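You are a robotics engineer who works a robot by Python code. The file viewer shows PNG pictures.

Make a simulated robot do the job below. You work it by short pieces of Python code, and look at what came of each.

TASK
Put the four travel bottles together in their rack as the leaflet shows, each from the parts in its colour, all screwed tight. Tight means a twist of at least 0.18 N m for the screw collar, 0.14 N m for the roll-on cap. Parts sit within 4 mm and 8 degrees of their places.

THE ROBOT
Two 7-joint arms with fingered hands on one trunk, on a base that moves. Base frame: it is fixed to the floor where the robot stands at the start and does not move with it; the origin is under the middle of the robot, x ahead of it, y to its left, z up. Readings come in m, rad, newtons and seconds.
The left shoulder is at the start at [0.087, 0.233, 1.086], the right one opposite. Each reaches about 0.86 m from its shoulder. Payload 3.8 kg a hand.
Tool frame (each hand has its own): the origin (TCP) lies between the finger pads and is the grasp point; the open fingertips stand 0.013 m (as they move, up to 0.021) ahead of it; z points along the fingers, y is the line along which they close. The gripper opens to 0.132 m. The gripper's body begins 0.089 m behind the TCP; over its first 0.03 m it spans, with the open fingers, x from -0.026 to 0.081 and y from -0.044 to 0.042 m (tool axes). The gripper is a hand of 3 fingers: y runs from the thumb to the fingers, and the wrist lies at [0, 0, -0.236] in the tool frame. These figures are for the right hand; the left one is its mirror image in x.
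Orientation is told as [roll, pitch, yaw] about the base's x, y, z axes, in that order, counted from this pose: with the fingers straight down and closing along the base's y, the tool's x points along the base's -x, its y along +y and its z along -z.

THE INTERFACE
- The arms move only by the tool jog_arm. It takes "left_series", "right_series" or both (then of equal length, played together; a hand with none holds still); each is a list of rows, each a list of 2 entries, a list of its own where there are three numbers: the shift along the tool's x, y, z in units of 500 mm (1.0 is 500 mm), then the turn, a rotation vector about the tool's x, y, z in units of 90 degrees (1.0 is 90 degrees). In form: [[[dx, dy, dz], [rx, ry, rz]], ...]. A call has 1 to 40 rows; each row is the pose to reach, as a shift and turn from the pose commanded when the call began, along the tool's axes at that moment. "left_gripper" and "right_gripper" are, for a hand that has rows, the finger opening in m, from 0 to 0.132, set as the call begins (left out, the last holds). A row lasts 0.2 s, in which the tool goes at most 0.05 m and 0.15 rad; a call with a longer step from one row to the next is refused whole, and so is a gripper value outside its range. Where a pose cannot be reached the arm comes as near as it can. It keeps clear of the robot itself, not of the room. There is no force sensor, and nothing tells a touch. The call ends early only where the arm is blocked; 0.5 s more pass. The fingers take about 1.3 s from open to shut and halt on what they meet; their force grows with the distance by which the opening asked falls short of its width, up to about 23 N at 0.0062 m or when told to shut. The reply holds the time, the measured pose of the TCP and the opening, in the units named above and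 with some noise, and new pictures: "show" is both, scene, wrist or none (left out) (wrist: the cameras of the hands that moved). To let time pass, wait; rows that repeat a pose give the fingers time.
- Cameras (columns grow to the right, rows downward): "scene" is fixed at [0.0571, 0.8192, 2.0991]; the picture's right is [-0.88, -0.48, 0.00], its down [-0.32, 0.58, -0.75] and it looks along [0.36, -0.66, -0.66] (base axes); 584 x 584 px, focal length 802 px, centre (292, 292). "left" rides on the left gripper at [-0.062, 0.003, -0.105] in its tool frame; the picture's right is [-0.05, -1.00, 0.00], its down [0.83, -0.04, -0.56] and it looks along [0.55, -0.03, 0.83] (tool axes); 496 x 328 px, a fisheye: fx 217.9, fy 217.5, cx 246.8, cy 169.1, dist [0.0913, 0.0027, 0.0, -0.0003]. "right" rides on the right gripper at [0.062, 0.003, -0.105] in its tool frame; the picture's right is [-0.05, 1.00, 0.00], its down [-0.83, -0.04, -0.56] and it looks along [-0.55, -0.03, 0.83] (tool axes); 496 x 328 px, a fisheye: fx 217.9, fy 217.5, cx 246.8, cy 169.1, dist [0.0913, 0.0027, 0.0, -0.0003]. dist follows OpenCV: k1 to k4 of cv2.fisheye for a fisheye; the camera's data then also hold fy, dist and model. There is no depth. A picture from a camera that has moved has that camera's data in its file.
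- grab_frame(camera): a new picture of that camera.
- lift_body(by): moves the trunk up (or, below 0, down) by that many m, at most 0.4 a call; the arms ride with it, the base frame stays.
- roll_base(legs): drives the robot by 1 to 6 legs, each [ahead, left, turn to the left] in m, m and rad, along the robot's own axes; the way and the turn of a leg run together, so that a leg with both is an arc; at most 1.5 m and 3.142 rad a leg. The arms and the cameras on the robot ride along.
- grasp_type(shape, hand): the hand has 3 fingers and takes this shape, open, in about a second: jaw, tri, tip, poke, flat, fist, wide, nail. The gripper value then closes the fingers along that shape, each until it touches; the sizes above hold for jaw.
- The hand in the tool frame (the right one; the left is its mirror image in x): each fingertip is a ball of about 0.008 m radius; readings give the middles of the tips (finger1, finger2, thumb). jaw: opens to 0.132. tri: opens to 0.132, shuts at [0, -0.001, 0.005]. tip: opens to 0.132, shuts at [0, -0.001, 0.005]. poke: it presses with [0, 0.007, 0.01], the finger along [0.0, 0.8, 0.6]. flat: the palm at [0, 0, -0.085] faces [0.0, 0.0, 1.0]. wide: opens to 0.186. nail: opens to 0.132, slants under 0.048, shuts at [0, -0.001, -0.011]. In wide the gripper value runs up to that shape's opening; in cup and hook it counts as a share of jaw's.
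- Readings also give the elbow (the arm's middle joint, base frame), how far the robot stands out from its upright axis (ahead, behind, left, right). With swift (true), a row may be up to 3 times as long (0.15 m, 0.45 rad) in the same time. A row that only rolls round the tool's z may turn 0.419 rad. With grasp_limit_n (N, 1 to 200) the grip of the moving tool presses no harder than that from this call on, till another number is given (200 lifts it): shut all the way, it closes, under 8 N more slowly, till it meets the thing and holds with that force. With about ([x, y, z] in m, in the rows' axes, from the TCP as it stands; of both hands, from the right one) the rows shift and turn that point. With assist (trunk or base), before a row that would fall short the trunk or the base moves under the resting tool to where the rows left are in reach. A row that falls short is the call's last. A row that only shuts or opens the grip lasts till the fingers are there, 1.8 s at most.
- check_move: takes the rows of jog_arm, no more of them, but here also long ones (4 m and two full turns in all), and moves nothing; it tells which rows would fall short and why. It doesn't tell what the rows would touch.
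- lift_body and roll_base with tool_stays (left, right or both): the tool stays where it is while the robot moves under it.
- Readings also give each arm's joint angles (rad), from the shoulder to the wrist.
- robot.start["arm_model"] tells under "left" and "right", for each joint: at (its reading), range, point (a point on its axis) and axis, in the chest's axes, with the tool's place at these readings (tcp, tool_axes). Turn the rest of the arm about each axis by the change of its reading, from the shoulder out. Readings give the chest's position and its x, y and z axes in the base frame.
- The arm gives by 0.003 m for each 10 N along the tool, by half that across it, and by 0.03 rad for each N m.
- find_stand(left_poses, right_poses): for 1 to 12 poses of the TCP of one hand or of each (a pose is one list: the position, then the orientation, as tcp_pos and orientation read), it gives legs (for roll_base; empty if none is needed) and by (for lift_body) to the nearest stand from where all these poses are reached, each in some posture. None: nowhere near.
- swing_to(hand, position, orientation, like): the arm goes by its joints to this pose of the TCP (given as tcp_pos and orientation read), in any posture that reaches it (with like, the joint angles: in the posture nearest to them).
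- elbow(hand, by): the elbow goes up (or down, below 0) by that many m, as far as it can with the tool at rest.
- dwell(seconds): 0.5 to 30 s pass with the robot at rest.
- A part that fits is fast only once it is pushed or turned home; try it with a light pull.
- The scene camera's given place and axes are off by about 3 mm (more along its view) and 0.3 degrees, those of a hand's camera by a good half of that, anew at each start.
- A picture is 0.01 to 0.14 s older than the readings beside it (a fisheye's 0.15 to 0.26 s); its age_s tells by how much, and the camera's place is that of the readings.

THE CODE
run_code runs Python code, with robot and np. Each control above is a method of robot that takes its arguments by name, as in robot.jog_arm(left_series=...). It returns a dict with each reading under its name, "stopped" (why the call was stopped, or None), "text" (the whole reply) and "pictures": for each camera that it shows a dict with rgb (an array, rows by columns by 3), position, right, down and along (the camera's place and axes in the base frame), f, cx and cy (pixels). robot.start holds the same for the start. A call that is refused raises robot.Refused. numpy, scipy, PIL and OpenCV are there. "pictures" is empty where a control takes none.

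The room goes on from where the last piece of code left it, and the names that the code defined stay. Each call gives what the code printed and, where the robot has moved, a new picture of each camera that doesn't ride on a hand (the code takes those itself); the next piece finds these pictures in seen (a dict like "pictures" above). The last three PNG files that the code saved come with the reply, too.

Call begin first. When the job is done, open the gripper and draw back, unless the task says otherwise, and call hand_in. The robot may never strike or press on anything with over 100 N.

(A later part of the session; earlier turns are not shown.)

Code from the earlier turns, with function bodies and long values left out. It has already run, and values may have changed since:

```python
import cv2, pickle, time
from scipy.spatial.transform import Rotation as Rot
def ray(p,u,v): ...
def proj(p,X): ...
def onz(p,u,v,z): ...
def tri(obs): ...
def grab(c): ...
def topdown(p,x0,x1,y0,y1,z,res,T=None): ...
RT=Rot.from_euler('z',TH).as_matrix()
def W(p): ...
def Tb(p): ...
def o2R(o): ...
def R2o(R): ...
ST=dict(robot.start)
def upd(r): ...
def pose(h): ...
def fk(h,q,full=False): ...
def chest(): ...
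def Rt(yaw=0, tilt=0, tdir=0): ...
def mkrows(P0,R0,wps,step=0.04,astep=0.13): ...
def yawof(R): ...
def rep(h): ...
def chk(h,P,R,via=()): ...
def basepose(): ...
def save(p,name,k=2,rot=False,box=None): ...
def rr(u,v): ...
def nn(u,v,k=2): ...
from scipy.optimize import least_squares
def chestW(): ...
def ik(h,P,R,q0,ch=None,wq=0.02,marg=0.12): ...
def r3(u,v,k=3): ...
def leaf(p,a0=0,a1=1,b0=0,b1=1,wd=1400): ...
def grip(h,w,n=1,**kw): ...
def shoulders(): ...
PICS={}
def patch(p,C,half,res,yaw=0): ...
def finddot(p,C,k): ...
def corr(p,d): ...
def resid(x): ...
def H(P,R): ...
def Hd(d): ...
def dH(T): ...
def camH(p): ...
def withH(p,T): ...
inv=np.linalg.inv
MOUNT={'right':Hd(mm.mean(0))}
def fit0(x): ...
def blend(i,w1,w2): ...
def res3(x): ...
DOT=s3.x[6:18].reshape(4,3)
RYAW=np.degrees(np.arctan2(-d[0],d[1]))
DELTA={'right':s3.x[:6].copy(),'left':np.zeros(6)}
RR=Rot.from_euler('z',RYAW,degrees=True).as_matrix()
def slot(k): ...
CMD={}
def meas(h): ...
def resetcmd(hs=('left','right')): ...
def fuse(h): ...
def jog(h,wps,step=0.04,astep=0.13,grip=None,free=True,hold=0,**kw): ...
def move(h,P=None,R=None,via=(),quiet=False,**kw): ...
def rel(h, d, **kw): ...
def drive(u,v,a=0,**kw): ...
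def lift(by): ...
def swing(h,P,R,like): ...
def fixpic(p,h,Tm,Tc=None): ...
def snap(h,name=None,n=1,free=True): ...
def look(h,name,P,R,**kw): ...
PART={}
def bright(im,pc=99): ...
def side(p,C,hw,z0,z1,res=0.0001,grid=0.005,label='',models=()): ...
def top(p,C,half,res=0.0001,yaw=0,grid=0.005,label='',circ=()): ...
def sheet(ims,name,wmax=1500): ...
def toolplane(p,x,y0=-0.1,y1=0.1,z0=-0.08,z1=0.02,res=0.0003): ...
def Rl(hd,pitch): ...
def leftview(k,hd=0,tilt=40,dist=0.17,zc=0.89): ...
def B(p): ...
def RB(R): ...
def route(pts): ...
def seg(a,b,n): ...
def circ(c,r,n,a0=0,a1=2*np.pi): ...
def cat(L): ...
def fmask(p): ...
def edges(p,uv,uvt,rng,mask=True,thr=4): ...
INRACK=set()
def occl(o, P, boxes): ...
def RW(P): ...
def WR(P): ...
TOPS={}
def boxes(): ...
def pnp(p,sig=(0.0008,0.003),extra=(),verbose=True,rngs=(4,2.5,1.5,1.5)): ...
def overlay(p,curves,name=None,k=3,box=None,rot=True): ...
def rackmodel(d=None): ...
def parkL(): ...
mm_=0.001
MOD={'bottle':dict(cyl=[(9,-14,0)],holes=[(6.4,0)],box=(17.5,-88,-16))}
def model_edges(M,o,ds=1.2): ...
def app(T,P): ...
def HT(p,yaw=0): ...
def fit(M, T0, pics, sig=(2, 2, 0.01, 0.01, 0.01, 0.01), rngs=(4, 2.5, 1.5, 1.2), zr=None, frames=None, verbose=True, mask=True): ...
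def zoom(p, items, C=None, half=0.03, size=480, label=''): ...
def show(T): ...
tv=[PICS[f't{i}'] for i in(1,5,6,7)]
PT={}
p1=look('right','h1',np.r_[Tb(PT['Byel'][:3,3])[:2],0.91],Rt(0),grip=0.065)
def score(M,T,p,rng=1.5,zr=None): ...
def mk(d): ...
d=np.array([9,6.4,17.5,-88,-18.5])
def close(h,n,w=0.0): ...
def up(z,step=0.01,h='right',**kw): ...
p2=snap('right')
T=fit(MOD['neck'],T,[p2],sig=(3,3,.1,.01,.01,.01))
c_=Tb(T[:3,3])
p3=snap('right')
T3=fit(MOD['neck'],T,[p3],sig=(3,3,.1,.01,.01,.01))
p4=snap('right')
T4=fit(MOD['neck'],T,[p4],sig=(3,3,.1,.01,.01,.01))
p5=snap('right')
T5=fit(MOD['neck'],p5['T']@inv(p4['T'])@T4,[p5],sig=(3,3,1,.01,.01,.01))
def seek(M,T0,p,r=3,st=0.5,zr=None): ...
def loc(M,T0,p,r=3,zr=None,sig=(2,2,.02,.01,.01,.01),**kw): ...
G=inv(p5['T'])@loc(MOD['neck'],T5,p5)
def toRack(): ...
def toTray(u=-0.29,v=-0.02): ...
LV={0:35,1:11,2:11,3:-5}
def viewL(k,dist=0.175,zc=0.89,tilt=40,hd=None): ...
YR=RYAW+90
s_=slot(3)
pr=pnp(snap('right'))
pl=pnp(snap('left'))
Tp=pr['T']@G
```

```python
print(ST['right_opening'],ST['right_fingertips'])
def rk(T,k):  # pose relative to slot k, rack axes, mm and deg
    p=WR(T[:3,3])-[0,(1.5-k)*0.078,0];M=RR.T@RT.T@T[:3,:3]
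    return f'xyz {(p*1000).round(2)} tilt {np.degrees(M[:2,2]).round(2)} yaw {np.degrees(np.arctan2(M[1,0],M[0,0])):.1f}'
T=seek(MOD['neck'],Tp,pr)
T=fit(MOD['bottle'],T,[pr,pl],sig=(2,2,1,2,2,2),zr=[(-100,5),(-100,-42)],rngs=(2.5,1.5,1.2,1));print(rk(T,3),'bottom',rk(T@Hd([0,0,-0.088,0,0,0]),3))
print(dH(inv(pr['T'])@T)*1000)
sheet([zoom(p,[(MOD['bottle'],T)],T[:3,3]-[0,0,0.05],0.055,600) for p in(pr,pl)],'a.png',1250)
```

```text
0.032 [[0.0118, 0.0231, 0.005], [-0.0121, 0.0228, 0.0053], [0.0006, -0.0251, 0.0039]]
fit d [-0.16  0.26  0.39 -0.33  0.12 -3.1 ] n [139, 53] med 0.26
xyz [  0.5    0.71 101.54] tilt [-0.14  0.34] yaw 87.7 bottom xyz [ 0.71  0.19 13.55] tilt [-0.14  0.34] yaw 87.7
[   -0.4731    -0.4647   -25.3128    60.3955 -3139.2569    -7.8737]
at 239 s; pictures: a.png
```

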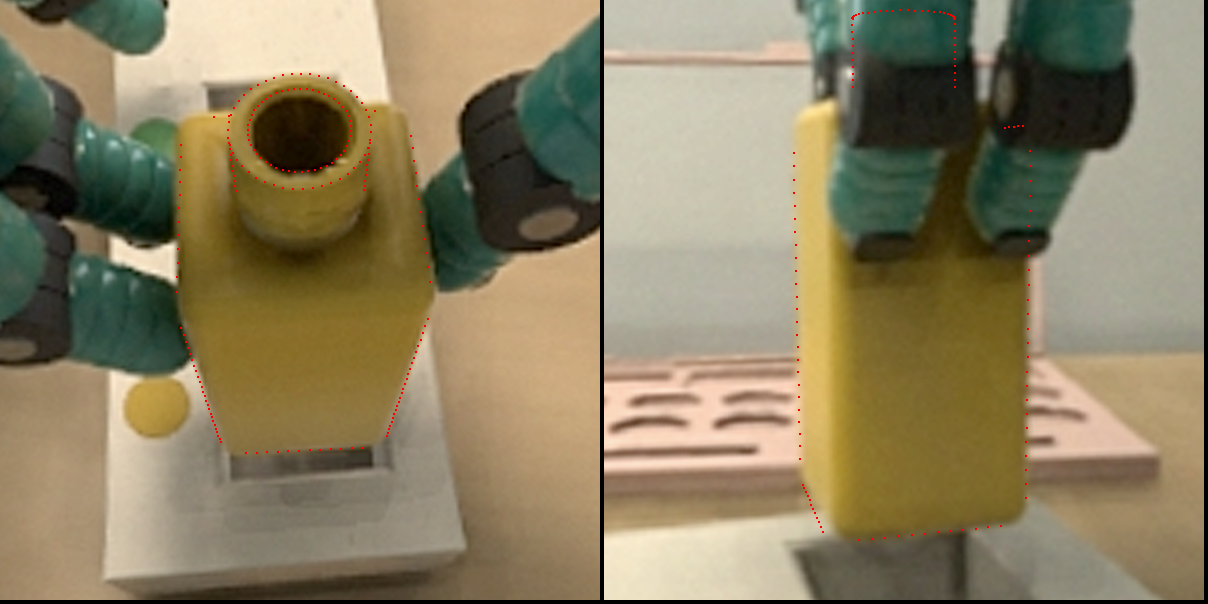

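```python
def rrel(d,h='right',**kw):  # rack-frame shift in mm
    return rel(h,RR@np.array(d)*0.001,**kw)
G=inv(pr['T'])@T
rrel([-0.6,-0.3,-9],step=0.004,quiet=True)
rrel([0,0,-12],step=0.003,free=False,quiet=True)
for dz in[-12,-3,-2,-2]:
    rrel([0,0,dz],step=0.003,free=False,quiet=True,hold=1)
    pr=pnp(snap('right',free=False),verbose=False);Tn=loc(MOD['neck'],pr['T']@G,pr,r=2,verbose=False)
    print('cmd z',CMD['right'][2,3].round(4),'read',ST['right_tcp_pos'][2],'vis',pr['T'][2,3].round(4),rk(Tn,3),(dH(inv(pr['T'])@Tn)[:3]*1000).round(1))
    if ST['right_tcp_pos'][2]-CMD['right'][2,3]>0.002:break
pl=pnp(snap('left'))
sheet([zoom(p,[(MOD['bottle'],Tn)],Tn[:3,3]-[0,0,0.05],0.055,500) for p in(pr,pl)],'a.png',1250)
```

```text
cmd z 0.8584 read 0.8587 vis 0.8593 xyz [-0.99  0.24 68.63] tilt [-0.15  0.35] yaw 87.7 [ -0.4  -0.2 -25.3]
cmd z 0.8554 read 0.8571 vis 0.8577 xyz [-0.81  0.2  66.96] tilt [-0.11  0.3 ] yaw 87.7 [ -0.4  -0.3 -25.3]
cmd z 0.8534 read 0.8533 vis 0.8554 xyz [-0.5   0.2  64.73] tilt [-0.01  0.24] yaw 87.8 [ -0.4  -0.3 -25.3]
cmd z 0.8514 read 0.8517 vis 0.8535 xyz [-0.67  0.11 62.76] tilt [-0.12  0.26] yaw 87.7 [ -0.4  -0.3 -25.3]
pnp left [ 0.   0.7 -0.3 -0.3  1.6 -2. ] n 173 med 0.14
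at 244 s; pictures: scene, a.png
```

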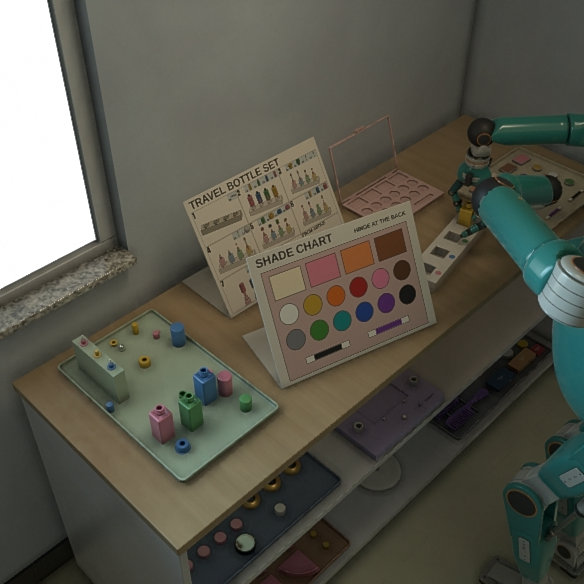

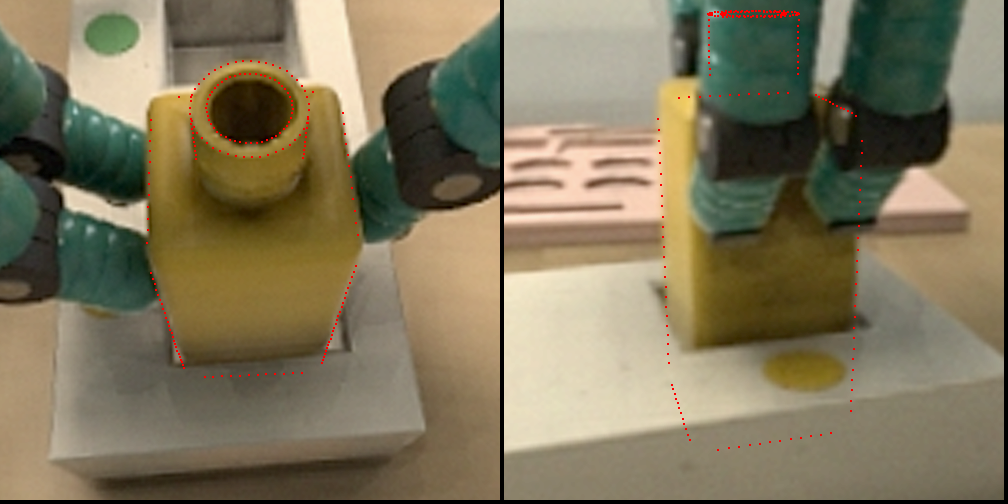

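```python
INRACK.add(3);zl=62.76
for dz in[-2]*6:
    rrel([0,0,dz],step=0.003,free=False,quiet=True,hold=1)
    pr=pnp(snap('right',free=False),verbose=False);Tn=loc(MOD['neck'],pr['T']@G,pr,r=2,verbose=False)
    print('cmd z',CMD['right'][2,3].round(4),'read',ST['right_tcp_pos'][2],'vis',pr['T'][2,3].round(4),rk(Tn,3),(dH(inv(pr['T'])@Tn)[:3]*1000).round(1))
    z=WR(Tn[:3,3])[2]*1000
    if zl-z<0.9:break
    zl=z
```

```text
cmd z 0.8494 read 0.8512 vis 0.8519 xyz [-0.68  0.11 61.17] tilt [-0.09  0.31] yaw 87.7 [ -0.4  -0.2 -25.3]
cmd z 0.8474 read 0.8508 vis 0.8514 xyz [-0.59  0.43 60.66] tilt [-0.16  0.33] yaw 87.7 [ -0.7  -0.2 -25.3]
at 245 s; pictures: scene
```

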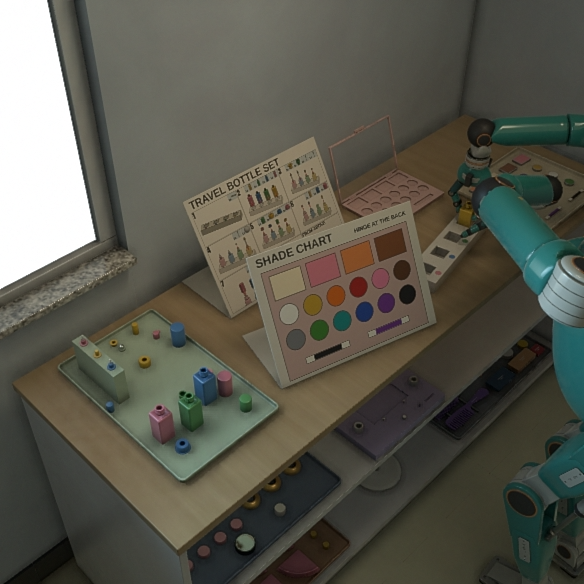

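```python
rrel([0,0,2],free=False,quiet=True)
grip('right',0.056,2);up(0.91,0.015,hold=1)
pr=pnp(snap('right'));pl=pnp(snap('left'))
NECK={}
def HR(k,z,yaw=0,xy=(0,0)): return H(RW([xy[0]*mm_,(1.5-k)*0.078+xy[1]*mm_,z*mm_]),RT@RR@Rot.from_euler('z',yaw,degrees=True).as_matrix())
T=fit(MOD['neck'],seek(MOD['neck'],HR(3,61),pr),[pr,pl],sig=(2,2,2,.01,.01,.01),rngs=(2,1.5,1.2));print(rk(T,3));NECK[3]=T
sheet([zoom(p,[(MOD['bottle'],T)],T[:3,3]-[0,0,0.02],0.035,500) for p in(pr,pl)],'a.png',1250)
up(0.98,0.03)
toTray()
```

```text
right T [ 0.1986 -1.1497  0.9104] rpy [  0.    0.1 100.9] open 0.0554 q [1.494, 0.97, -1.073, 1.428, 1.482, -1.611, -2.567] elb [-0.035 -1.336  1.136]
pnp right [-0.2 -1.2  2.9  6.6  0.5 -1.9] n 235 med 0.13
pnp left [-0.4 -0.  -0.2  0.6  1.1 -2.5] n 169 med 0.14
fit d [ 0.27 -0.3   0.79  0.    0.    0.  ] n [90, 99] med 0.41
xyz [-0.73  0.2  61.79] tilt [ 0. -0.] yaw 0.0
right T [ 0.2003 -1.149   0.9808] rpy [  0.    0.1 100.9] open 0.0554 q [1.607, 1.0, -1.051, 1.417, 1.559, -1.721, -2.566] elb [-0.034 -1.332  1.171]
base [-0.29  -0.009  0.005]
at 268 s; pictures: scene, a.png
```

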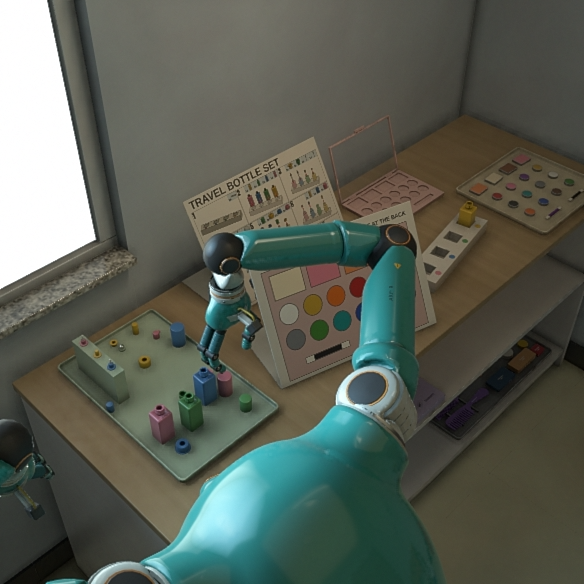

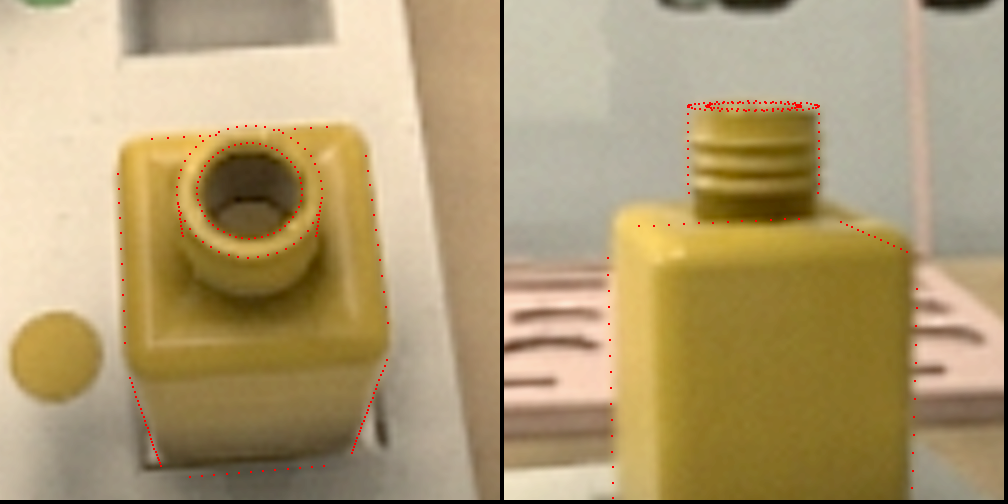

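```python
def pnp(p,sig=(0.0007,0.0025),extra=(),verbose=True,rngs=(3,2,1.5,1.2)):
    P,Tn=rackmodel();o=WR(p['position']);keep=~occl(o,P,boxes()+list(extra))
    gap=np.linalg.norm(proj(p,RW(P))-proj(p,RW(P-[0,0,0.038])),axis=1)
    uv=proj(p,RW(P));t=proj(p,RW(P+Tn*0.0005))-uv;t/=np.linalg.norm(t,axis=1,keepdims=True);dd=proj(p,RW(P-[0,0,0.038]))-uv
    gap=abs(dd[:,0]*t[:,1]-dd[:,1]*t[:,0]);keep&=(gap>5)|(np.arange(len(P))>=128)
    P,Tn=P[keep],Tn[keep]
    Pw=RW(P);Pt=RW(P+Tn*0.0005);T0=camH(p);x=np.zeros(6);fmask(p)
    for rng in rngs:
        q=withH(p,T0@Hd(x));m,n,ok,b=edges(p,proj(q,Pw),proj(q,Pt),rng)
        def f(x):
            e=((proj(withH(p,T0@Hd(x)),Pw[ok])-m[ok])*n[ok]).sum(1);c=max(0.25,rng*0.2)
            return np.r_[np.sign(e)*c*np.sqrt(np.log1p((e/c)**2)),x/np.repeat(sig,3)*0.6]
        x=least_squares(f,x,x_scale=0.001).x
    q=withH(p,T0@Hd(x));q['T']=camH(q)@inv(MOUNT[p['hand']]@Hd(DELTA[p['hand']]));q['dx']=x
    e=((proj(q,Pw[ok])-m[ok])*n[ok]).sum(1)
    if verbose:print('pnp',p['hand'],(x*1000).round(1),'n',ok.sum(),'med',np.median(abs(e)).round(2))
    return q
_=pnp(fixpic(pr,'right',pr['T'])) if False else None
def intool(p,T): return (dH(inv(p['T'])@T)[:3]*1000).round(2)
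def pickbottle(k,yaw):
    global G
    c_=Tb(PT[k][:3,3])
    move('right',W([c_[0],c_[1],0.97]),Rt(yaw),grip=0.056,quiet=True)
    up(0.885,0.02,hold=1,quiet=True);p2=snap('right');T=loc(MOD['neck'],PT[k],p2);print(show(T));c_=Tb(T[:3,3])
    move('right',W([c_[0],c_[1],0.868]),step=0.01,quiet=True);up(0.8475,0.008,hold=1,quiet=True)
    p3=snap('right');T3=loc(MOD['neck'],T,p3,verbose=False);print('before',intool(p3,T3))
    close('right',15);up(0.87,0.006,quiet=True);up(0.98,0.025,quiet=True)
    p5=snap('right');T5=loc(MOD['neck'],p5['T']@inv(p3['T'])@T3,p5,verbose=False);print('held',intool(p5,T5));G=inv(p5['T'])@T5
    return zoom(p5,[(MOD['bottle'],T5)],T5[:3,3]-[0,0,0.03],0.05,400)
def hoverbottle(k):
    global G,Tp
    s_=slot(k)
    move('right',W([s_[0]-0.02,s_[1]-0.03,1.0]),Rt(YR),quiet=True);move('right',W([s_[0],s_[1],0.98]),quiet=True);up(0.816+0.0635+0.008,0.02,hold=1,quiet=True)
    viewL(k)
    pr=pnp(snap('right'));pl=pnp(snap('left'))
    T=seek(MOD['neck'],pr['T']@G,pr)
    T=fit(MOD['bottle'],T,[pr,pl],sig=(2,2,1,2,2,.1),zr=[(-100,5),(-100,-42)],rngs=(2.5,1.5,1.2,1));print(rk(T,k),'\nbottom',rk(T@Hd([0,0,-0.088,0,0,0]),k))
    G=inv(pr['T'])@T;Tp=T
    return [zoom(p,[(MOD['bottle'],T)],T[:3,3]-[0,0,0.055],0.055,480) for p in(pr,pl)]
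for k in PT:PT[k]=HT(Tb(PT[k][:3,3])*[1,1,0]+[0,0,0.873],0.5)
im=pickbottle('Bgreen',90.5)
toRack()
sheet([im]+hoverbottle(2),'a.png')
```

```text
fit d [-0.17  0.07  0.   -0.    0.    0.  ] n [91] med 0.27
[ 202.18 -203.17  873.  ] tilt(u,v) [0. 0.] yaw 0.5
before [  1.71   0.77 -26.16]
open 0.032 [[0.012, 0.0238, 0.0054], [-0.0122, 0.0244, 0.0045], [0.0, -0.0235, 0.0036]]
held [ -2.12   0.49 -26.16]
base [-0.357 -0.917  0.009]
pnp right [-0.2  0.2 -0.5  0.7  0.1 -0.2] n 178 med 0.13
pnp left [-0.4  0.3  0.5  0.9  1.2 -2. ] n 206 med 0.16
fit d [-0.   -0.04  0.   -0.3   0.07  0.01] n [138, 39] med 0.29
xyz [-0.42  3.22 98.23] tilt [-0.42  0.4 ] yaw -0.1 
bottom xyz [ 0.23  2.61 10.24] tilt [-0.42  0.4 ] yaw -0.1
at 304 s; pictures: scene, a.png
```

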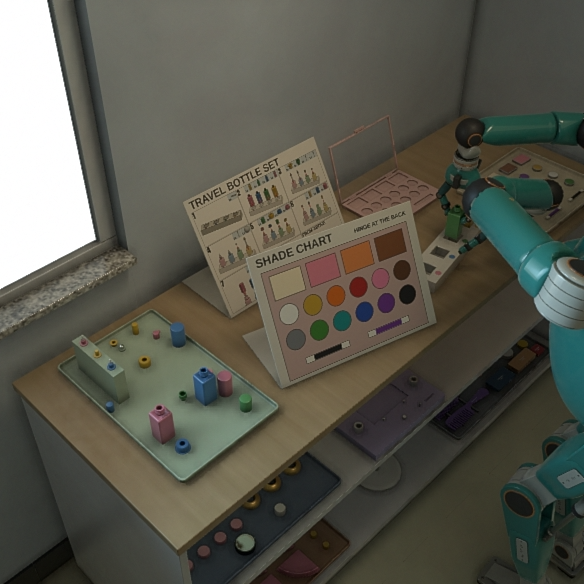

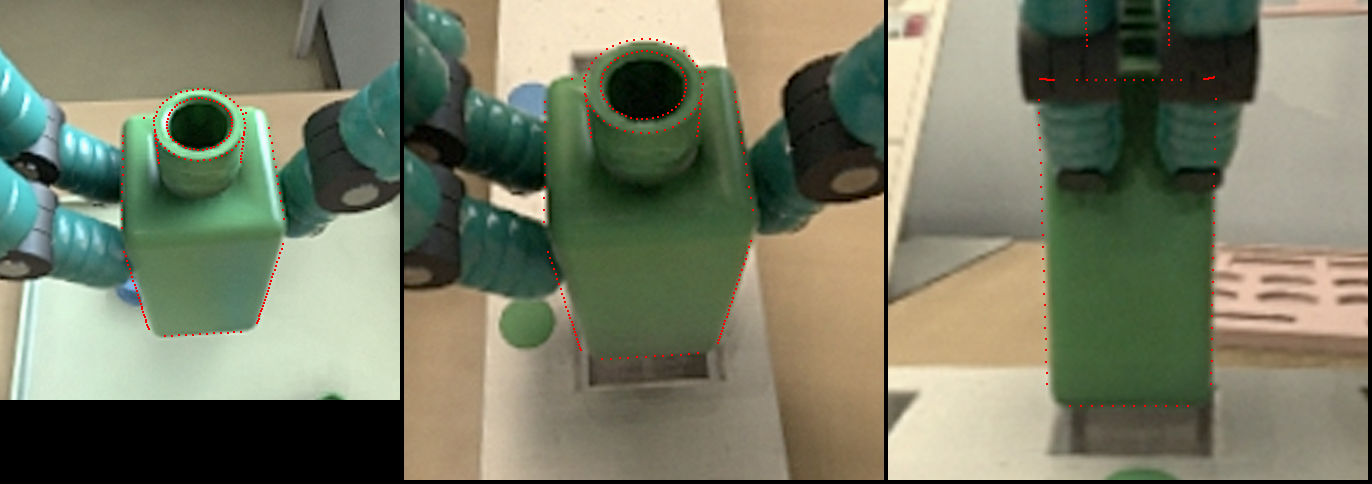

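```python
_snap=snap
def snap(h,name=None,n=1,free=True,wait=True):
    if wait:upd(robot.dwell(seconds=0.5))
    return _snap(h,name,n,free)
def both(free=True,n=1,verbose=True):
    pr=pnp(snap('right',free=free,n=n),verbose=verbose);pl=pnp(snap('left',wait=False,n=n),verbose=verbose);return pr,pl
def insertbottle(k):
    global G
    for it in range(3):
        pr,pl=both(verbose=False)
        T=fit(MOD['bottle'],pr['T']@G,[pr,pl],sig=(1,1,1,1,1,.1),zr=[(-100,5),(-100,-42)],rngs=(2,1.5,1.2,1),verbose=False);G=inv(pr['T'])@T
        b=(WR((T@Hd([0,0,-0.088,0,0,0]))[:3,3])-[0,(1.5-k)*0.078,0])*1000;print('bottom',b.round(2),rk(T,k))
        if np.hypot(*b[:2])<0.6:break
        assert np.hypot(*b[:2])<5
        rrel([-b[0],-b[1],0],quiet=True)
    z=WR(T[:3,3])[2]*1000
    rrel([0,0,80-z],step=0.003,free=False,quiet=True)
    for tz in[65,60]:
        pr=pnp(snap('right',free=False),verbose=False);Tn=loc(MOD['neck'],pr['T']@G,pr,r=2,verbose=False);z=WR(Tn[:3,3])[2]*1000
        print(rk(Tn,k),intool(pr,Tn),'dz',round(ST['right_tcp_pos'][2]-CMD['right'][2,3],4));assert z<tz+18 and ST['right_tcp_pos'][2]-CMD['right'][2,3]<0.0025
        rrel([0,0,tz-z],step=0.003,free=False,quiet=True);INRACK.add(k)
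    pr=pnp(snap('right',free=False),verbose=False);Tn=loc(MOD['neck'],pr['T']@G,pr,r=2,verbose=False);print(rk(Tn,k),'dz',round(ST['right_tcp_pos'][2]-CMD['right'][2,3],4))
    assert WR(Tn[:3,3])[2]<0.0635
    grip('right',0.056,2);up(0.915,0.015,quiet=True)
    pr,pl=both()
    T=fit(MOD['neck'],seek(MOD['neck'],HR(k,61.5),pr),[pr,pl],sig=(2,2,2,.01,.01,.01),rngs=(2,1.5,1.2));print(rk(T,k));NECK[k]=T
    return [zoom(p,[(MOD['neck'],T)],T[:3,3]-[0,0,0.02],0.035,360) for p in(pr,pl)]
ims=insertbottle(2)
up(0.99,0.03,quiet=True)
toTray()
ims.append(pickbottle('Bblue',90.5))
toRack()
sheet(ims+hoverbottle(1),'a.png',1130)
```

```text
bottom [ 0.17  2.54 10.01] xyz [-0.4   3.18 98.01] tilt [-0.37  0.41] yaw -0.1
bottom [-0.17  0.1   9.92] xyz [-0.91  0.83 97.91] tilt [-0.48  0.48] yaw -0.1
xyz [-0.6   0.55 80.41] tilt [-0.43  0.38] yaw -0.1 [ -2.07   0.6  -26.28] dz -0.0007
xyz [-1.24  0.59 64.61] tilt [-0.46  0.41] yaw -0.1 [ -2.11   0.66 -26.28] dz -0.0001
xyz [-0.22  0.62 61.56] tilt [-0.42  0.45] yaw -0.2 dz 0.0018
pnp right [ 0.5  0.3 -0.3  0.1  2.1 -0.1] n 203 med 0.12
pnp left [ 0.  -0.1  0.4  0.2  0.4 -1.2] n 207 med 0.15
fit d [-0.4   0.03  0.17  0.    0.   -0.  ] n [97, 92] med 0.34
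xyz [-0.4   0.53 61.67] tilt [ 0. -0.] yaw -0.0
base [-0.29  -0.024 -0.003]
fit d [ 0.33  0.11  0.    0.   -0.    0.  ] n [98] med 0.34
[ 235.1  -266.44  873.  ] tilt(u,v) [-0. -0.] yaw 0.5
before [  0.87   1.22 -25.04]
open 0.0316 [[0.0119, 0.0239, 0.0047], [-0.0125, 0.0236, 0.0044], [0.0004, -0.0236, 0.0039]]
held [ -0.05   0.35 -25.04]
base [-0.359 -0.913  0.   ]
pnp right [ 0.5  0.1 -0.5  0.   1.2  0.6] n 120 med 0.12
pnp left [ 0.1 -0.1  0.2  0.4  0.2 -2. ] n 192 med 0.15
fit d [ 0.05 -0.08  0.39  0.44 -0.87 -0.01] n [115, 38] med 0.33
xyz [-0.91 -0.25 96.97] tilt [-0.84 -0.77] yaw -0.3 
bottom xyz [0.37 0.92 8.99] tilt [-0.84 -0.77] yaw -0.3
at 372 s; pictures: scene, a.png
```

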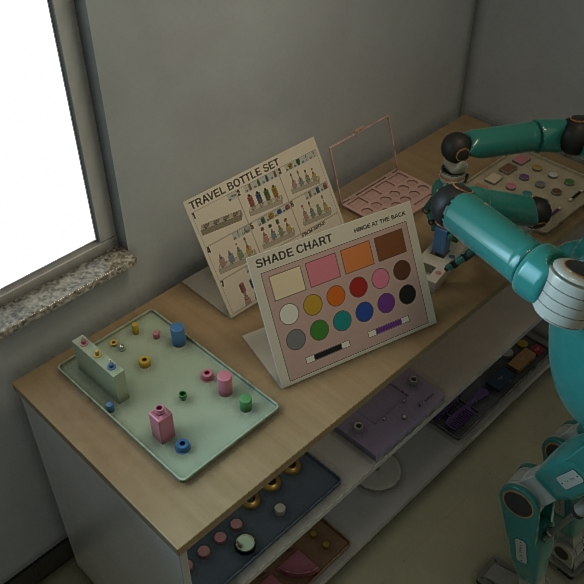

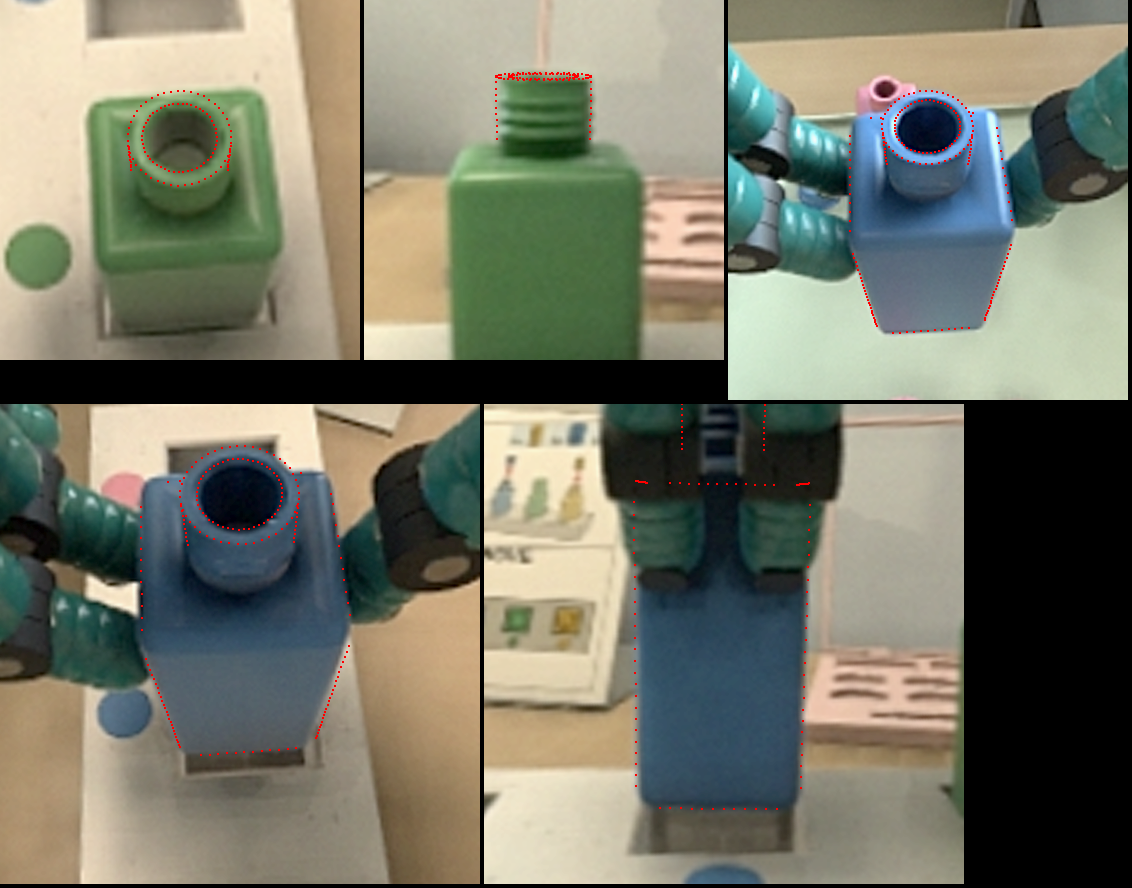

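```python
ims=insertbottle(1)
up(0.99,0.03,quiet=True)
toTray()
ims.append(pickbottle('Bpink',0.5))
toRack()
sheet(ims+hoverbottle(0),'a.png',1130)
```

```text
bottom [0.43 0.97 9.22] xyz [-1.02 -0.24 97.2 ] tilt [-0.95 -0.79] yaw -0.3
bottom [ 0.4  -0.57  8.96] xyz [-1.28 -1.65 96.93] tilt [-1.1 -0.7] yaw -0.3
bottom [-0.41 -0.09  8.82] xyz [-2.06 -0.8  96.8 ] tilt [-1.08 -0.46] yaw -0.3
xyz [-1.71 -0.62 80.09] tilt [-1.04 -0.42] yaw -0.3 [  0.51   0.55 -25.73] dz -0.0001
xyz [-0.88 -1.71 65.02] tilt [-1.04 -0.52] yaw -0.3 [  0.97   0.32 -25.74] dz 0.0006
xyz [-0.63 -0.22 61.29] tilt [-1.06 -0.48] yaw -0.3 dz 0.0024
pnp right [ 0.2  0.1 -0.4  0.1  0.6  0.1] n 165 med 0.12
pnp left [-0.2 -0.2  0.4  0.6  0.1 -2.2] n 192 med 0.17
fit d [ 0.14  0.03  0.1   0.    0.   -0.  ] n [99, 106] med 0.27
xyz [-0.36 -0.47 61.6 ] tilt [ 0. -0.] yaw -0.0
base [-0.289 -0.016 -0.002]
fit d [-0.12  0.28 -0.    0.    0.    0.  ] n [95] med 0.26
[ 218.36 -138.33  873.  ] tilt(u,v) [ 0. -0.] yaw 0.5
before [ -0.68  -0.21 -25.8 ]
open 0.0318 [[0.0128, 0.0236, 0.005], [-0.0113, 0.0234, 0.0057], [0.0003, -0.0248, 0.0039]]
held [ -1.13   1.44 -25.79]
base [-0.352 -0.923  0.008]
!! off left [-0.0008 -0.0009 -0.0099 -0.0626  0.0135 -0.0164]
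pnp right [ 1.3  0.7  0.2 -1.7  3.   1. ] n 83 med 0.15
pnp left [-0.2 -0.5 -1.7  2.2 -1.3 -1. ] n 133 med 0.17
fit d [-0.3  -0.07  0.79 -0.6   0.12 -0.01] n [144, 39] med 0.38
xyz [-3.31  1.49 98.99] tilt [-0.77  0.16] yaw 90.1 
bottom xyz [-2.13  1.24 11.  ] tilt [-0.77  0.16] yaw 90.1
at 437 s; pictures: scene, a.png
```

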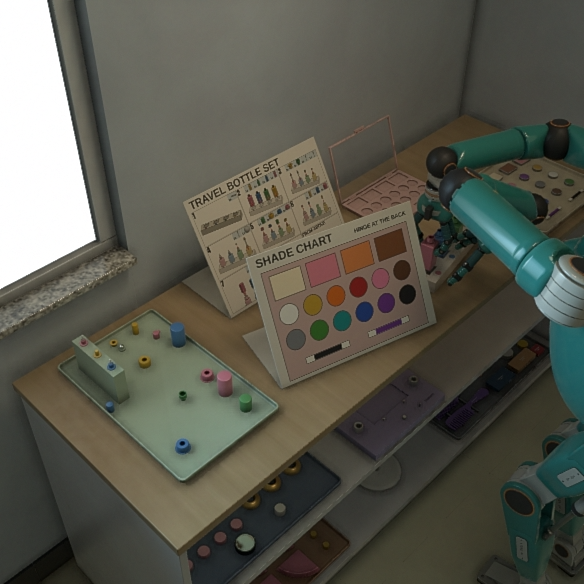

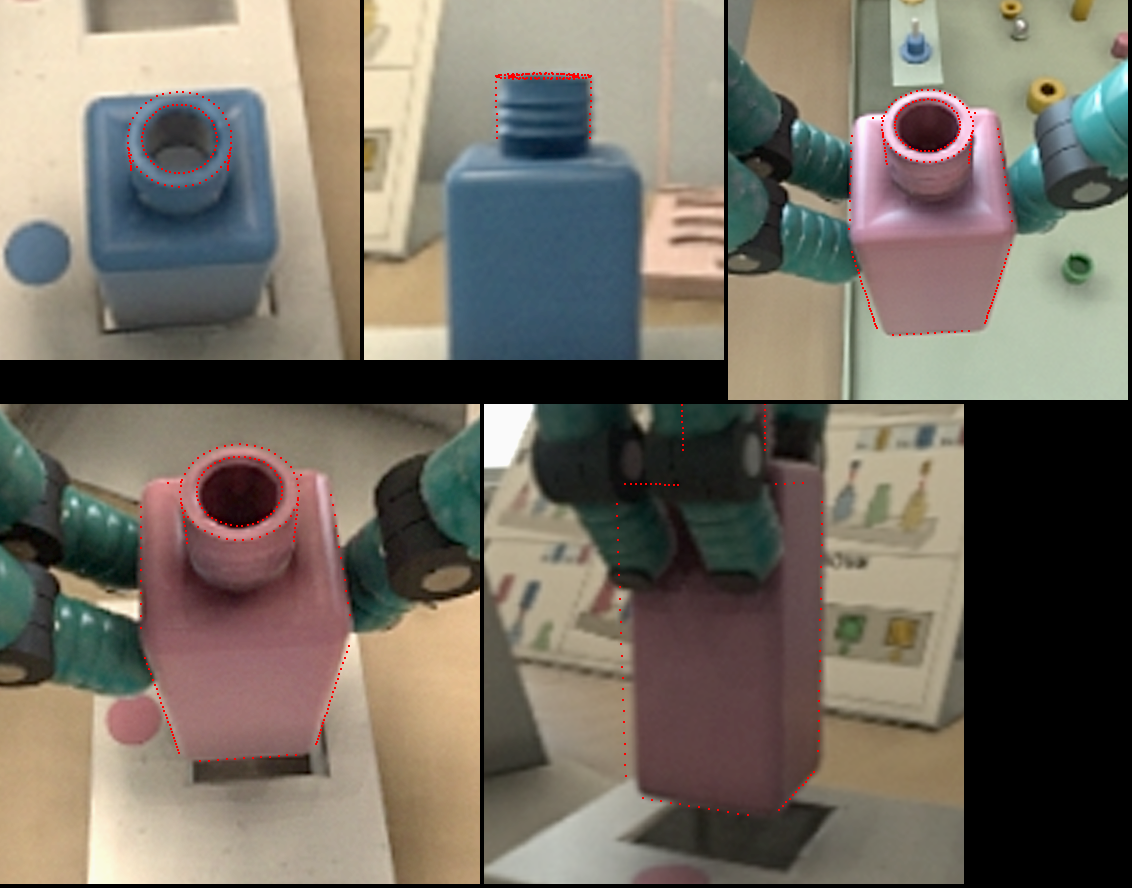

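```python
pl0=snap('left',wait=False,free=False);pr0=snap('right',wait=False)
T=CMD['left'];move('left',T[:3,3]-T[:3,2]*0.045,step=0.01,free=False)
pr=snap('right');pl=snap('left',wait=False)
sc=grab('scene')
print('rack dots now (scene, left):');
for k in range(4):
    o=finddot(pl,DOT[k],k);print(k,None if o is None else ((o[1]-DOT[k])*1000).round(1))
pnp(pr);pnp(pl)
sheet([overlay(p,[RW(rackmodel()[0])],k=1) for p in(pl0,pr0)]+[overlay(p,[RW(rackmodel()[0])],k=2) for p in(pl,pr)],'a.png',1000)
```

```text
left T [ 0.079  -0.9663  0.8842] rpy [  -0.1   40.1 -145.2] open 0.1317 q [2.056, 0.173, -1.749, 1.672, 1.274, -1.646, 0.99] elb [ 0.003 -0.794  1.207]
rack dots now (scene, left):
0 [-0.3  0.4  0. ]
1 [-0.4  0.6 -0. ]
2 [-0.2  0.6 -0. ]
3 None
pnp right [-0.2  0.1 -0.1 -0.2  0.1 -0.3] n 79 med 0.12
pnp left [-0.6  0.2  0.3  0.4 -0.9  0.5] n 148 med 0.17
at 439 s; pictures: scene, a.png
```

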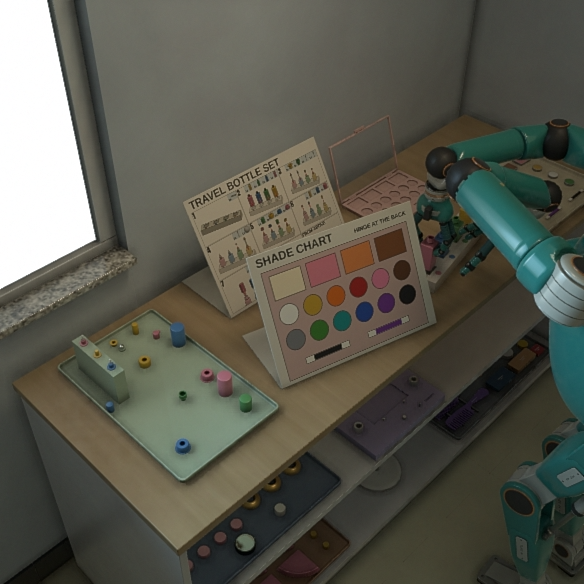

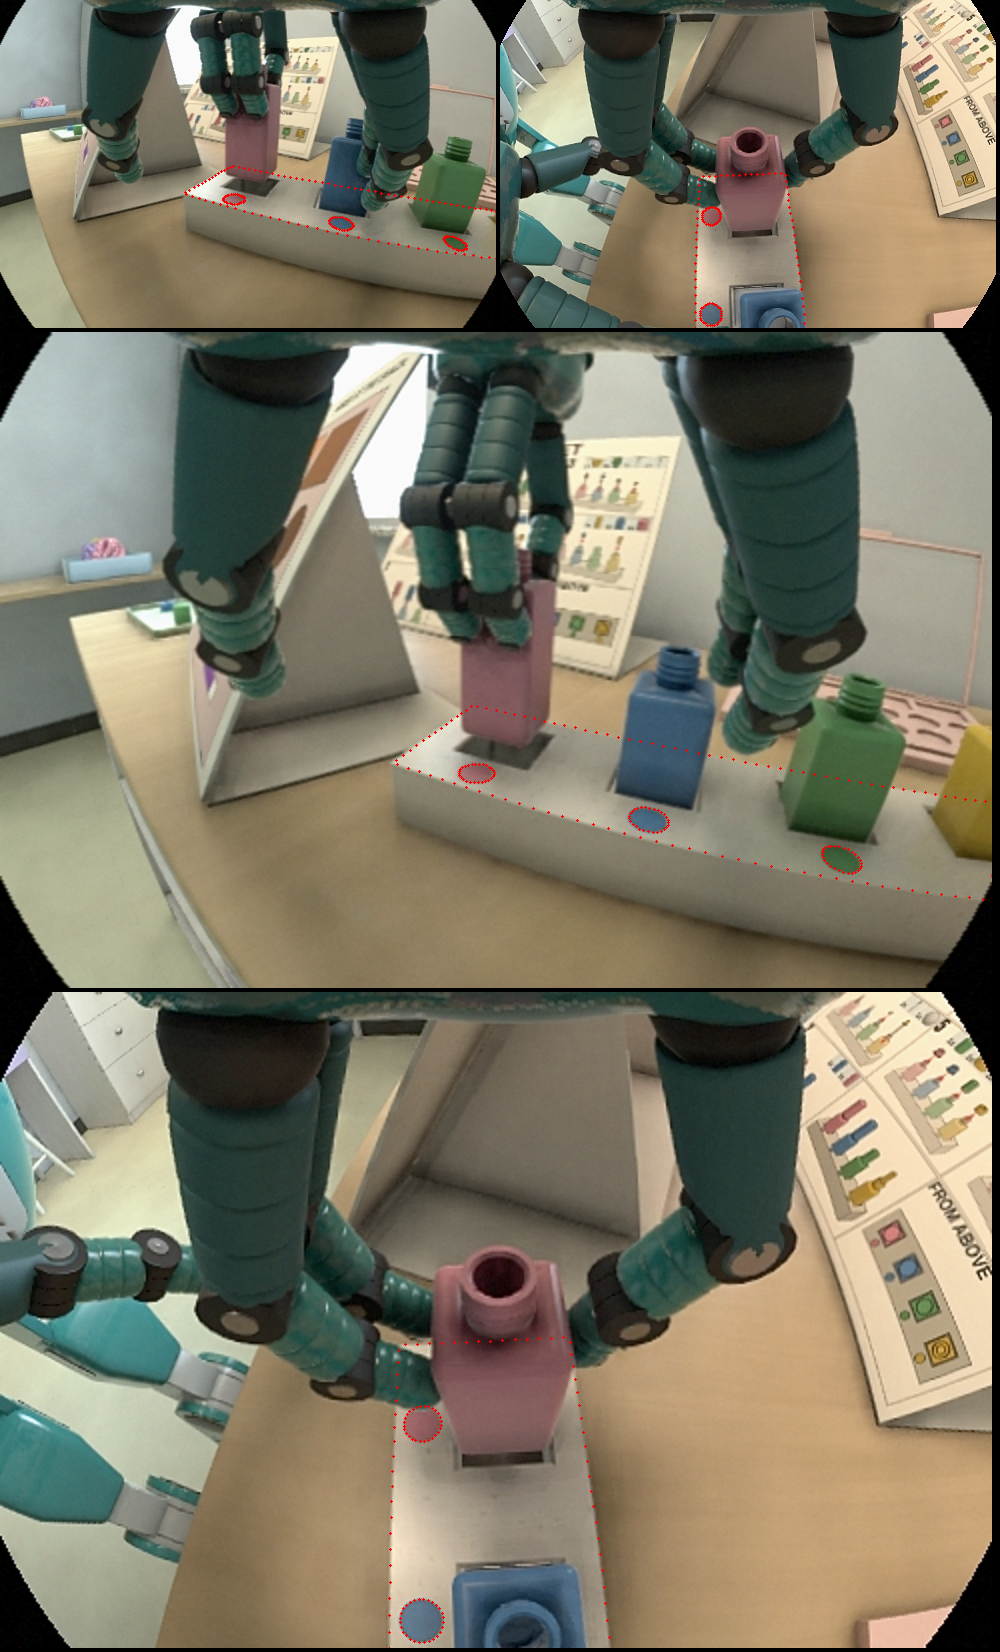

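```python
def handsph(h,T,w):
    S=[];f=lambda a,b,c:np.interp(w,[0.0,0.025,0.06,0.132],[a-0.011,a,b,c])
    for x,sg in((0.012,1),(-0.012,1),(0,-1)):
        pts=np.array([[x,sg*(w/2+0.008),0.005],[x,sg*f(0.032,0.049,0.075),-0.014],[x,sg*f(0.05,0.061,0.073),-0.04],[x,sg*0.028,-0.09]])
        for a,b,ra,rb in zip(pts,pts[1:],[.0085,.011,.012],[.011,.012,.012]):
            for t in np.linspace(0,1,5):S.append(np.r_[a+(b-a)*t,ra+(rb-ra)*t])
    for z in(-0.112,-0.135,-0.16,-0.19):
        for y in(-0.02,0,0.02):S.append([0,y,z,0.03])
    sx=1 if h=='right' else -1
    S+=[[sx*0.062,y,-0.113,0.022] for y in(-0.015,0.015)]+[[sx*0.04,0,-0.135,0.02],[0,0,-0.236,0.05]]
    S=np.array(S);return app(T,S[:,:3]),S[:,3]
CH=np.array([[0.034,-0.807,0.778],[0.178,-0.845,1.045],[0.286,-0.439,1.046],[0.142,-0.401,0.778]])
a_,b_=np.meshgrid(np.linspace(0,1,60),np.linspace(0,1,90));CHP=W(CH[0]+a_.reshape(-1,1)*(CH[1]-CH[0])+b_.reshape(-1,1)*(CH[3]-CH[0]))
from scipy.spatial import cKDTree
CHT=cKDTree(CHP)
def boxd(P,lo,hi): return np.linalg.norm(np.maximum(np.maximum(np.array(lo)-P,P-np.array(hi)),0),axis=1)
def clear(h,T,w,other=None,skip=()):
    P,r=handsph(h,T,w);Q=WR(P);out={'table':(P[:,2]-r).min()-0.778,'chart':(CHT.query(P)[0]-r).min(),'rack':(boxd(Q,[-.046,-.156,-.04],[.034,.156,0])-r).min()}
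    for k in range(4):
        if k in skip:continue
        y=(1.5-k)*.078;out[f'b{k}']=min((boxd(Q,[-.018,y-.018,0],[.018,y+.018,.047])-r).min(),(boxd(Q,[-.014,y-.014,0],[.014,y+.014,TOPS.get(k,.062)])-r).min())
    if other is not None:
        P2,r2=handsph('right' if h=='left' else 'left',*other);out['hand']=(np.linalg.norm(P[:,None]-P2[None],axis=2)-r[:,None]-r2[None]).min()
    return {k:int(round(v*1000)) for k,v in out.items()}
for k,hd,dist,w in[(0,35,.175,.132),(0,20,.18,.10),(0,24,.185,.10),(0,20,.18,.085),(1,11,.175,.10),(2,11,.175,.10),(3,-5,.175,.10),(3,0,.175,.10)]:
    P,R=leftview(k,hd,40,dist,0.89)
    cs=[clear('left',H(P,R),w,(H(RW([0,(1.5-k)*.078,z]),Rt(y)),0.05))['hand'] for z,y in[(0.06,YR),(0.1,YR),(0.14,YR),(0.06,55),(0.06,11)]]
    print(k,hd,dist,w,clear('left',H(P,R),w),cs)
for y in(145,101,55,11,-20):print(y,clear('right',H(RW([0,.117,0.062]),Rt(y)),0.04,skip=[0]))
```

```text
0 35 0.175 0.132 {'table': 51, 'chart': 63, 'rack': 13, 'b0': 57, 'b1': -9, 'b2': 37, 'b3': 109} [35, 36, 52, 36, 35]
0 20 0.18 0.1 {'table': 51, 'chart': 54, 'rack': 18, 'b0': 42, 'b1': 17, 'b2': 67, 'b3': 139} [32, 39, 56, 40, 38]
0 24 0.185 0.1 {'table': 51, 'chart': 64, 'rack': 18, 'b0': 46, 'b1': 17, 'b2': 63, 'b3': 134} [39, 44, 60, 43, 40]
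0 20 0.18 0.085 {'table': 51, 'chart': 58, 'rack': 19, 'b0': 37, 'b1': 19, 'b2': 72, 'b3': 142} [31, 39, 56, 36, 36]
1 11 0.175 0.1 {'table': 51, 'chart': 110, 'rack': 21, 'b0': 30, 'b1': 39, 'b2': 22, 'b3': 78} [24, 35, 53, 35, 37]
2 11 0.175 0.1 {'table': 51, 'chart': 184, 'rack': 21, 'b0': 76, 'b1': 30, 'b2': 39, 'b3': 22} [24, 35, 53, 35, 37]
3 -5 0.175 0.1 {'table': 51, 'chart': 235, 'rack': 21, 'b0': 121, 'b1': 51, 'b2': 11, 'b3': 39} [21, 35, 52, 35, 35]
3 0 0.175 0.1 {'table': 51, 'chart': 242, 'rack': 21, 'b0': 129, 'b1': 59, 'b2': 18, 'b3': 39} [21, 34, 52, 34, 35]
145 {'table': 87, 'chart': 29, 'rack': 48, 'b1': 21, 'b2': 93, 'b3': 167}
101 {'table': 87, 'chart': 41, 'rack': 48, 'b1': 42, 'b2': 116, 'b3': 172}
55 {'table': 87, 'chart': 38, 'rack': 48, 'b1': 30, 'b2': 101, 'b3': 174}
11 {'table': 87, 'chart': 30, 'rack': 48, 'b1': 17, 'b2': 84, 'b3': 158}
-20 {'table': 87, 'chart': 28, 'rack': 48, 'b1': 23, 'b2': 92, 'b3': 166}
at 439 s; pictures: none, as the robot has not moved
```

```python
LV={0:21,1:11,2:11,3:4};WL=0.10
def viewL(k,dist=None,zc=0.89,tilt=40,hd=None,w=None):
    hd=LV[k] if hd is None else hd;dist=dist or (0.18 if k==0 else 0.172);w=w or WL
    P,R=leftview(k,hd,tilt,dist,zc)
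    c=clear('left',H(P,R),w,(CMD['right'],max(ST['right_opening'],0.03)));assert min(c.values())>=8,c
    if abs(ST['left_opening']-w)>0.006:grip('left',w,2)
    if Tb(CMD['left'][:3,3])[2]>0.95:
        move('left',W([0.04,-0.95,0.98]),Rt(180+hd,35,hd),quiet=True);move('left',P+RT@[-0.025,0,0.03],R,quiet=True)
    elif np.linalg.norm(P-CMD['left'][:3,3])>0.03:
        move('left',P+RT@[-0.025,0,0.01],R,via=[(CMD['left'][:3,3]+RT@[-0.02,0,0.01],CMD['left'][:3,:3])],quiet=True)
    move('left',P,R,step=0.015,quiet=True)
resetcmd(['left'])
viewL(0)
ims=insertbottle(0)
for k in(1,2,3):
    move('right',RW([0,(1.5-k)*.078,0.10]),quiet=True)
    pr=pnp(snap('right'));T=loc(MOD['neck'],HR(k,61.6),pr);print(k,rk(T,k));NECK[k]=T
sheet(ims+[overlay(snap('left',wait=False),[],k=1)],'a.png')
up(0.99,0.03,quiet=True)
toTray()
```

```text
bottom [-0.38  1.02  9.63] xyz [-1.03  1.55 97.63] tilt [-0.43  0.34] yaw 90.1
bottom [0.17 0.05 9.23] xyz [ 0.02  0.74 97.23] tilt [-0.1   0.45] yaw 90.0
xyz [-0.58  0.54 79.27] tilt [-0.11  0.41] yaw 90.1 [ -1.39  -0.17 -25.36] dz -0.0014
xyz [ 0.47  0.77 65.74] tilt [-0.09  0.46] yaw 90.0 [ -1.44  -0.28 -25.36] dz -0.0011
xyz [ 0.22  0.81 61.04] tilt [-0.17  0.52] yaw 90.1 dz 0.0014
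pnp right [ 0.2  0.3 -0.9  0.3  1.  -0.3] n 99 med 0.12
pnp left [-0.4 -0.1  0.3  0.9  0.2 -1.5] n 133 med 0.17
fit d [-0.04 -0.12  0.44 -0.    0.   -0.  ] n [106, 104] med 0.32
xyz [ 0.46 -0.12 61.94] tilt [0. 0.] yaw -0.0
pnp right [ 0.4  0.2 -0.3  0.1  1.5 -0.1] n 153 med 0.11
fit d [ 0.14  0.2   0.    0.   -0.    0.  ] n [97] med 0.27
1 xyz [ 0.14  0.2  61.6 ] tilt [-0. -0.] yaw 0.0
pnp right [-0.1  0.1 -0.1  0.8  0.7 -1.2] n 188 med 0.13
fit d [-0.24  0.08  0.    0.    0.   -0.  ] n [95] med 0.34
2 xyz [-0.24  0.58 61.6 ] tilt [ 0. -0.] yaw -0.0
pnp right [ 0.4  0.1  0.6  2.   1.1 -0.2] n 175 med 0.12
fit d [ 0.22  0.27 -0.    0.    0.   -0.  ] n [97] med 0.31
3 xyz [-0.78  0.27 61.6 ] tilt [ 0. -0.] yaw -0.0
base [-0.294 -0.025 -0.004]
at 475 s; pictures: scene, a.png
```

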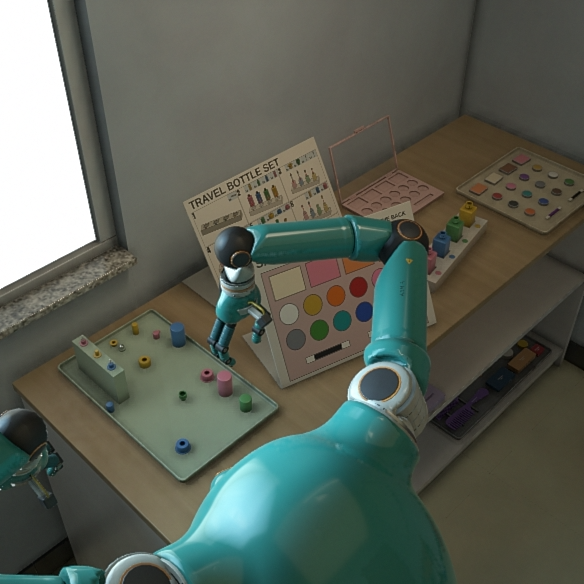

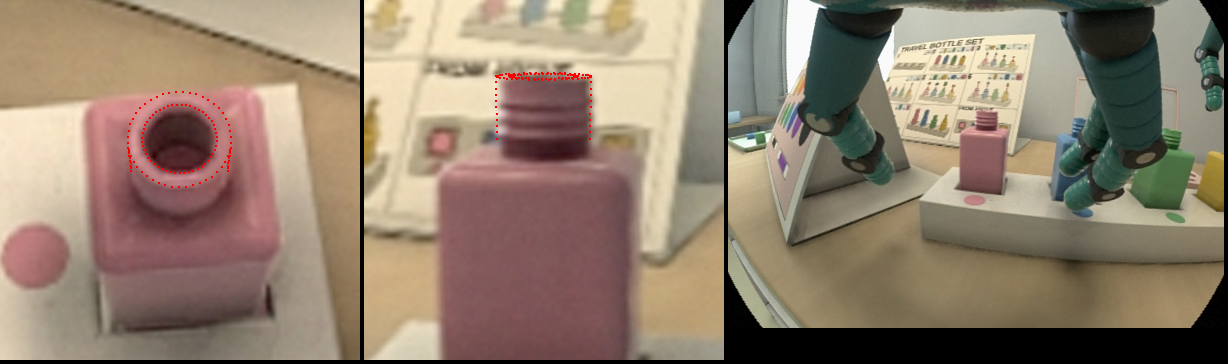

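```python
MOD['house']=dict(cyl=[(8.5,-9.5,0),(5.8,-17,-9.5,'sb')],holes=[(6.8,0)])
c_=PART['house']
pa=look('right',None,[c_[0]-0.035,c_[1],0.83],Rt(0,35),grip=0.07,quiet=True);pa=snap('right',n=3)
move('right',W([c_[0],c_[1],0.84]),Rt(0),quiet=True);up(0.82,0.01,quiet=True);pb=snap('right',n=3)
up(0.85,quiet=True);move('right',R=Rt(90),quiet=True);up(0.83,0.01,quiet=True);pc=snap('right',n=3)
T=HT([c_[0],c_[1],0.801]);T=seek(MOD['house'],T,pb);T=fit(MOD['house'],T,[pa,pb,pc],sig=(2,2,2,.01,.01,.01),rngs=(2.5,1.5,1.2));print(show(T));PT['house']=T
sheet([zoom(p,[(MOD['house'],T)],T[:3,3]-[0,0,0.006],0.017,360) for p in(pa,pb,pc)]+[side(pa,Tb(T[:3,3]),0.014,0.775,0.811,0.0001)],'a.png')
```

```text
fit d [ 0.3   0.46  0.48  0.    0.   -0.  ] n [132, 96, 121] med 0.32
[ 267.87 -230.06  801.48] tilt(u,v) [ 0. -0.] yaw -0.0
at 487 s; pictures: scene, a.png
```

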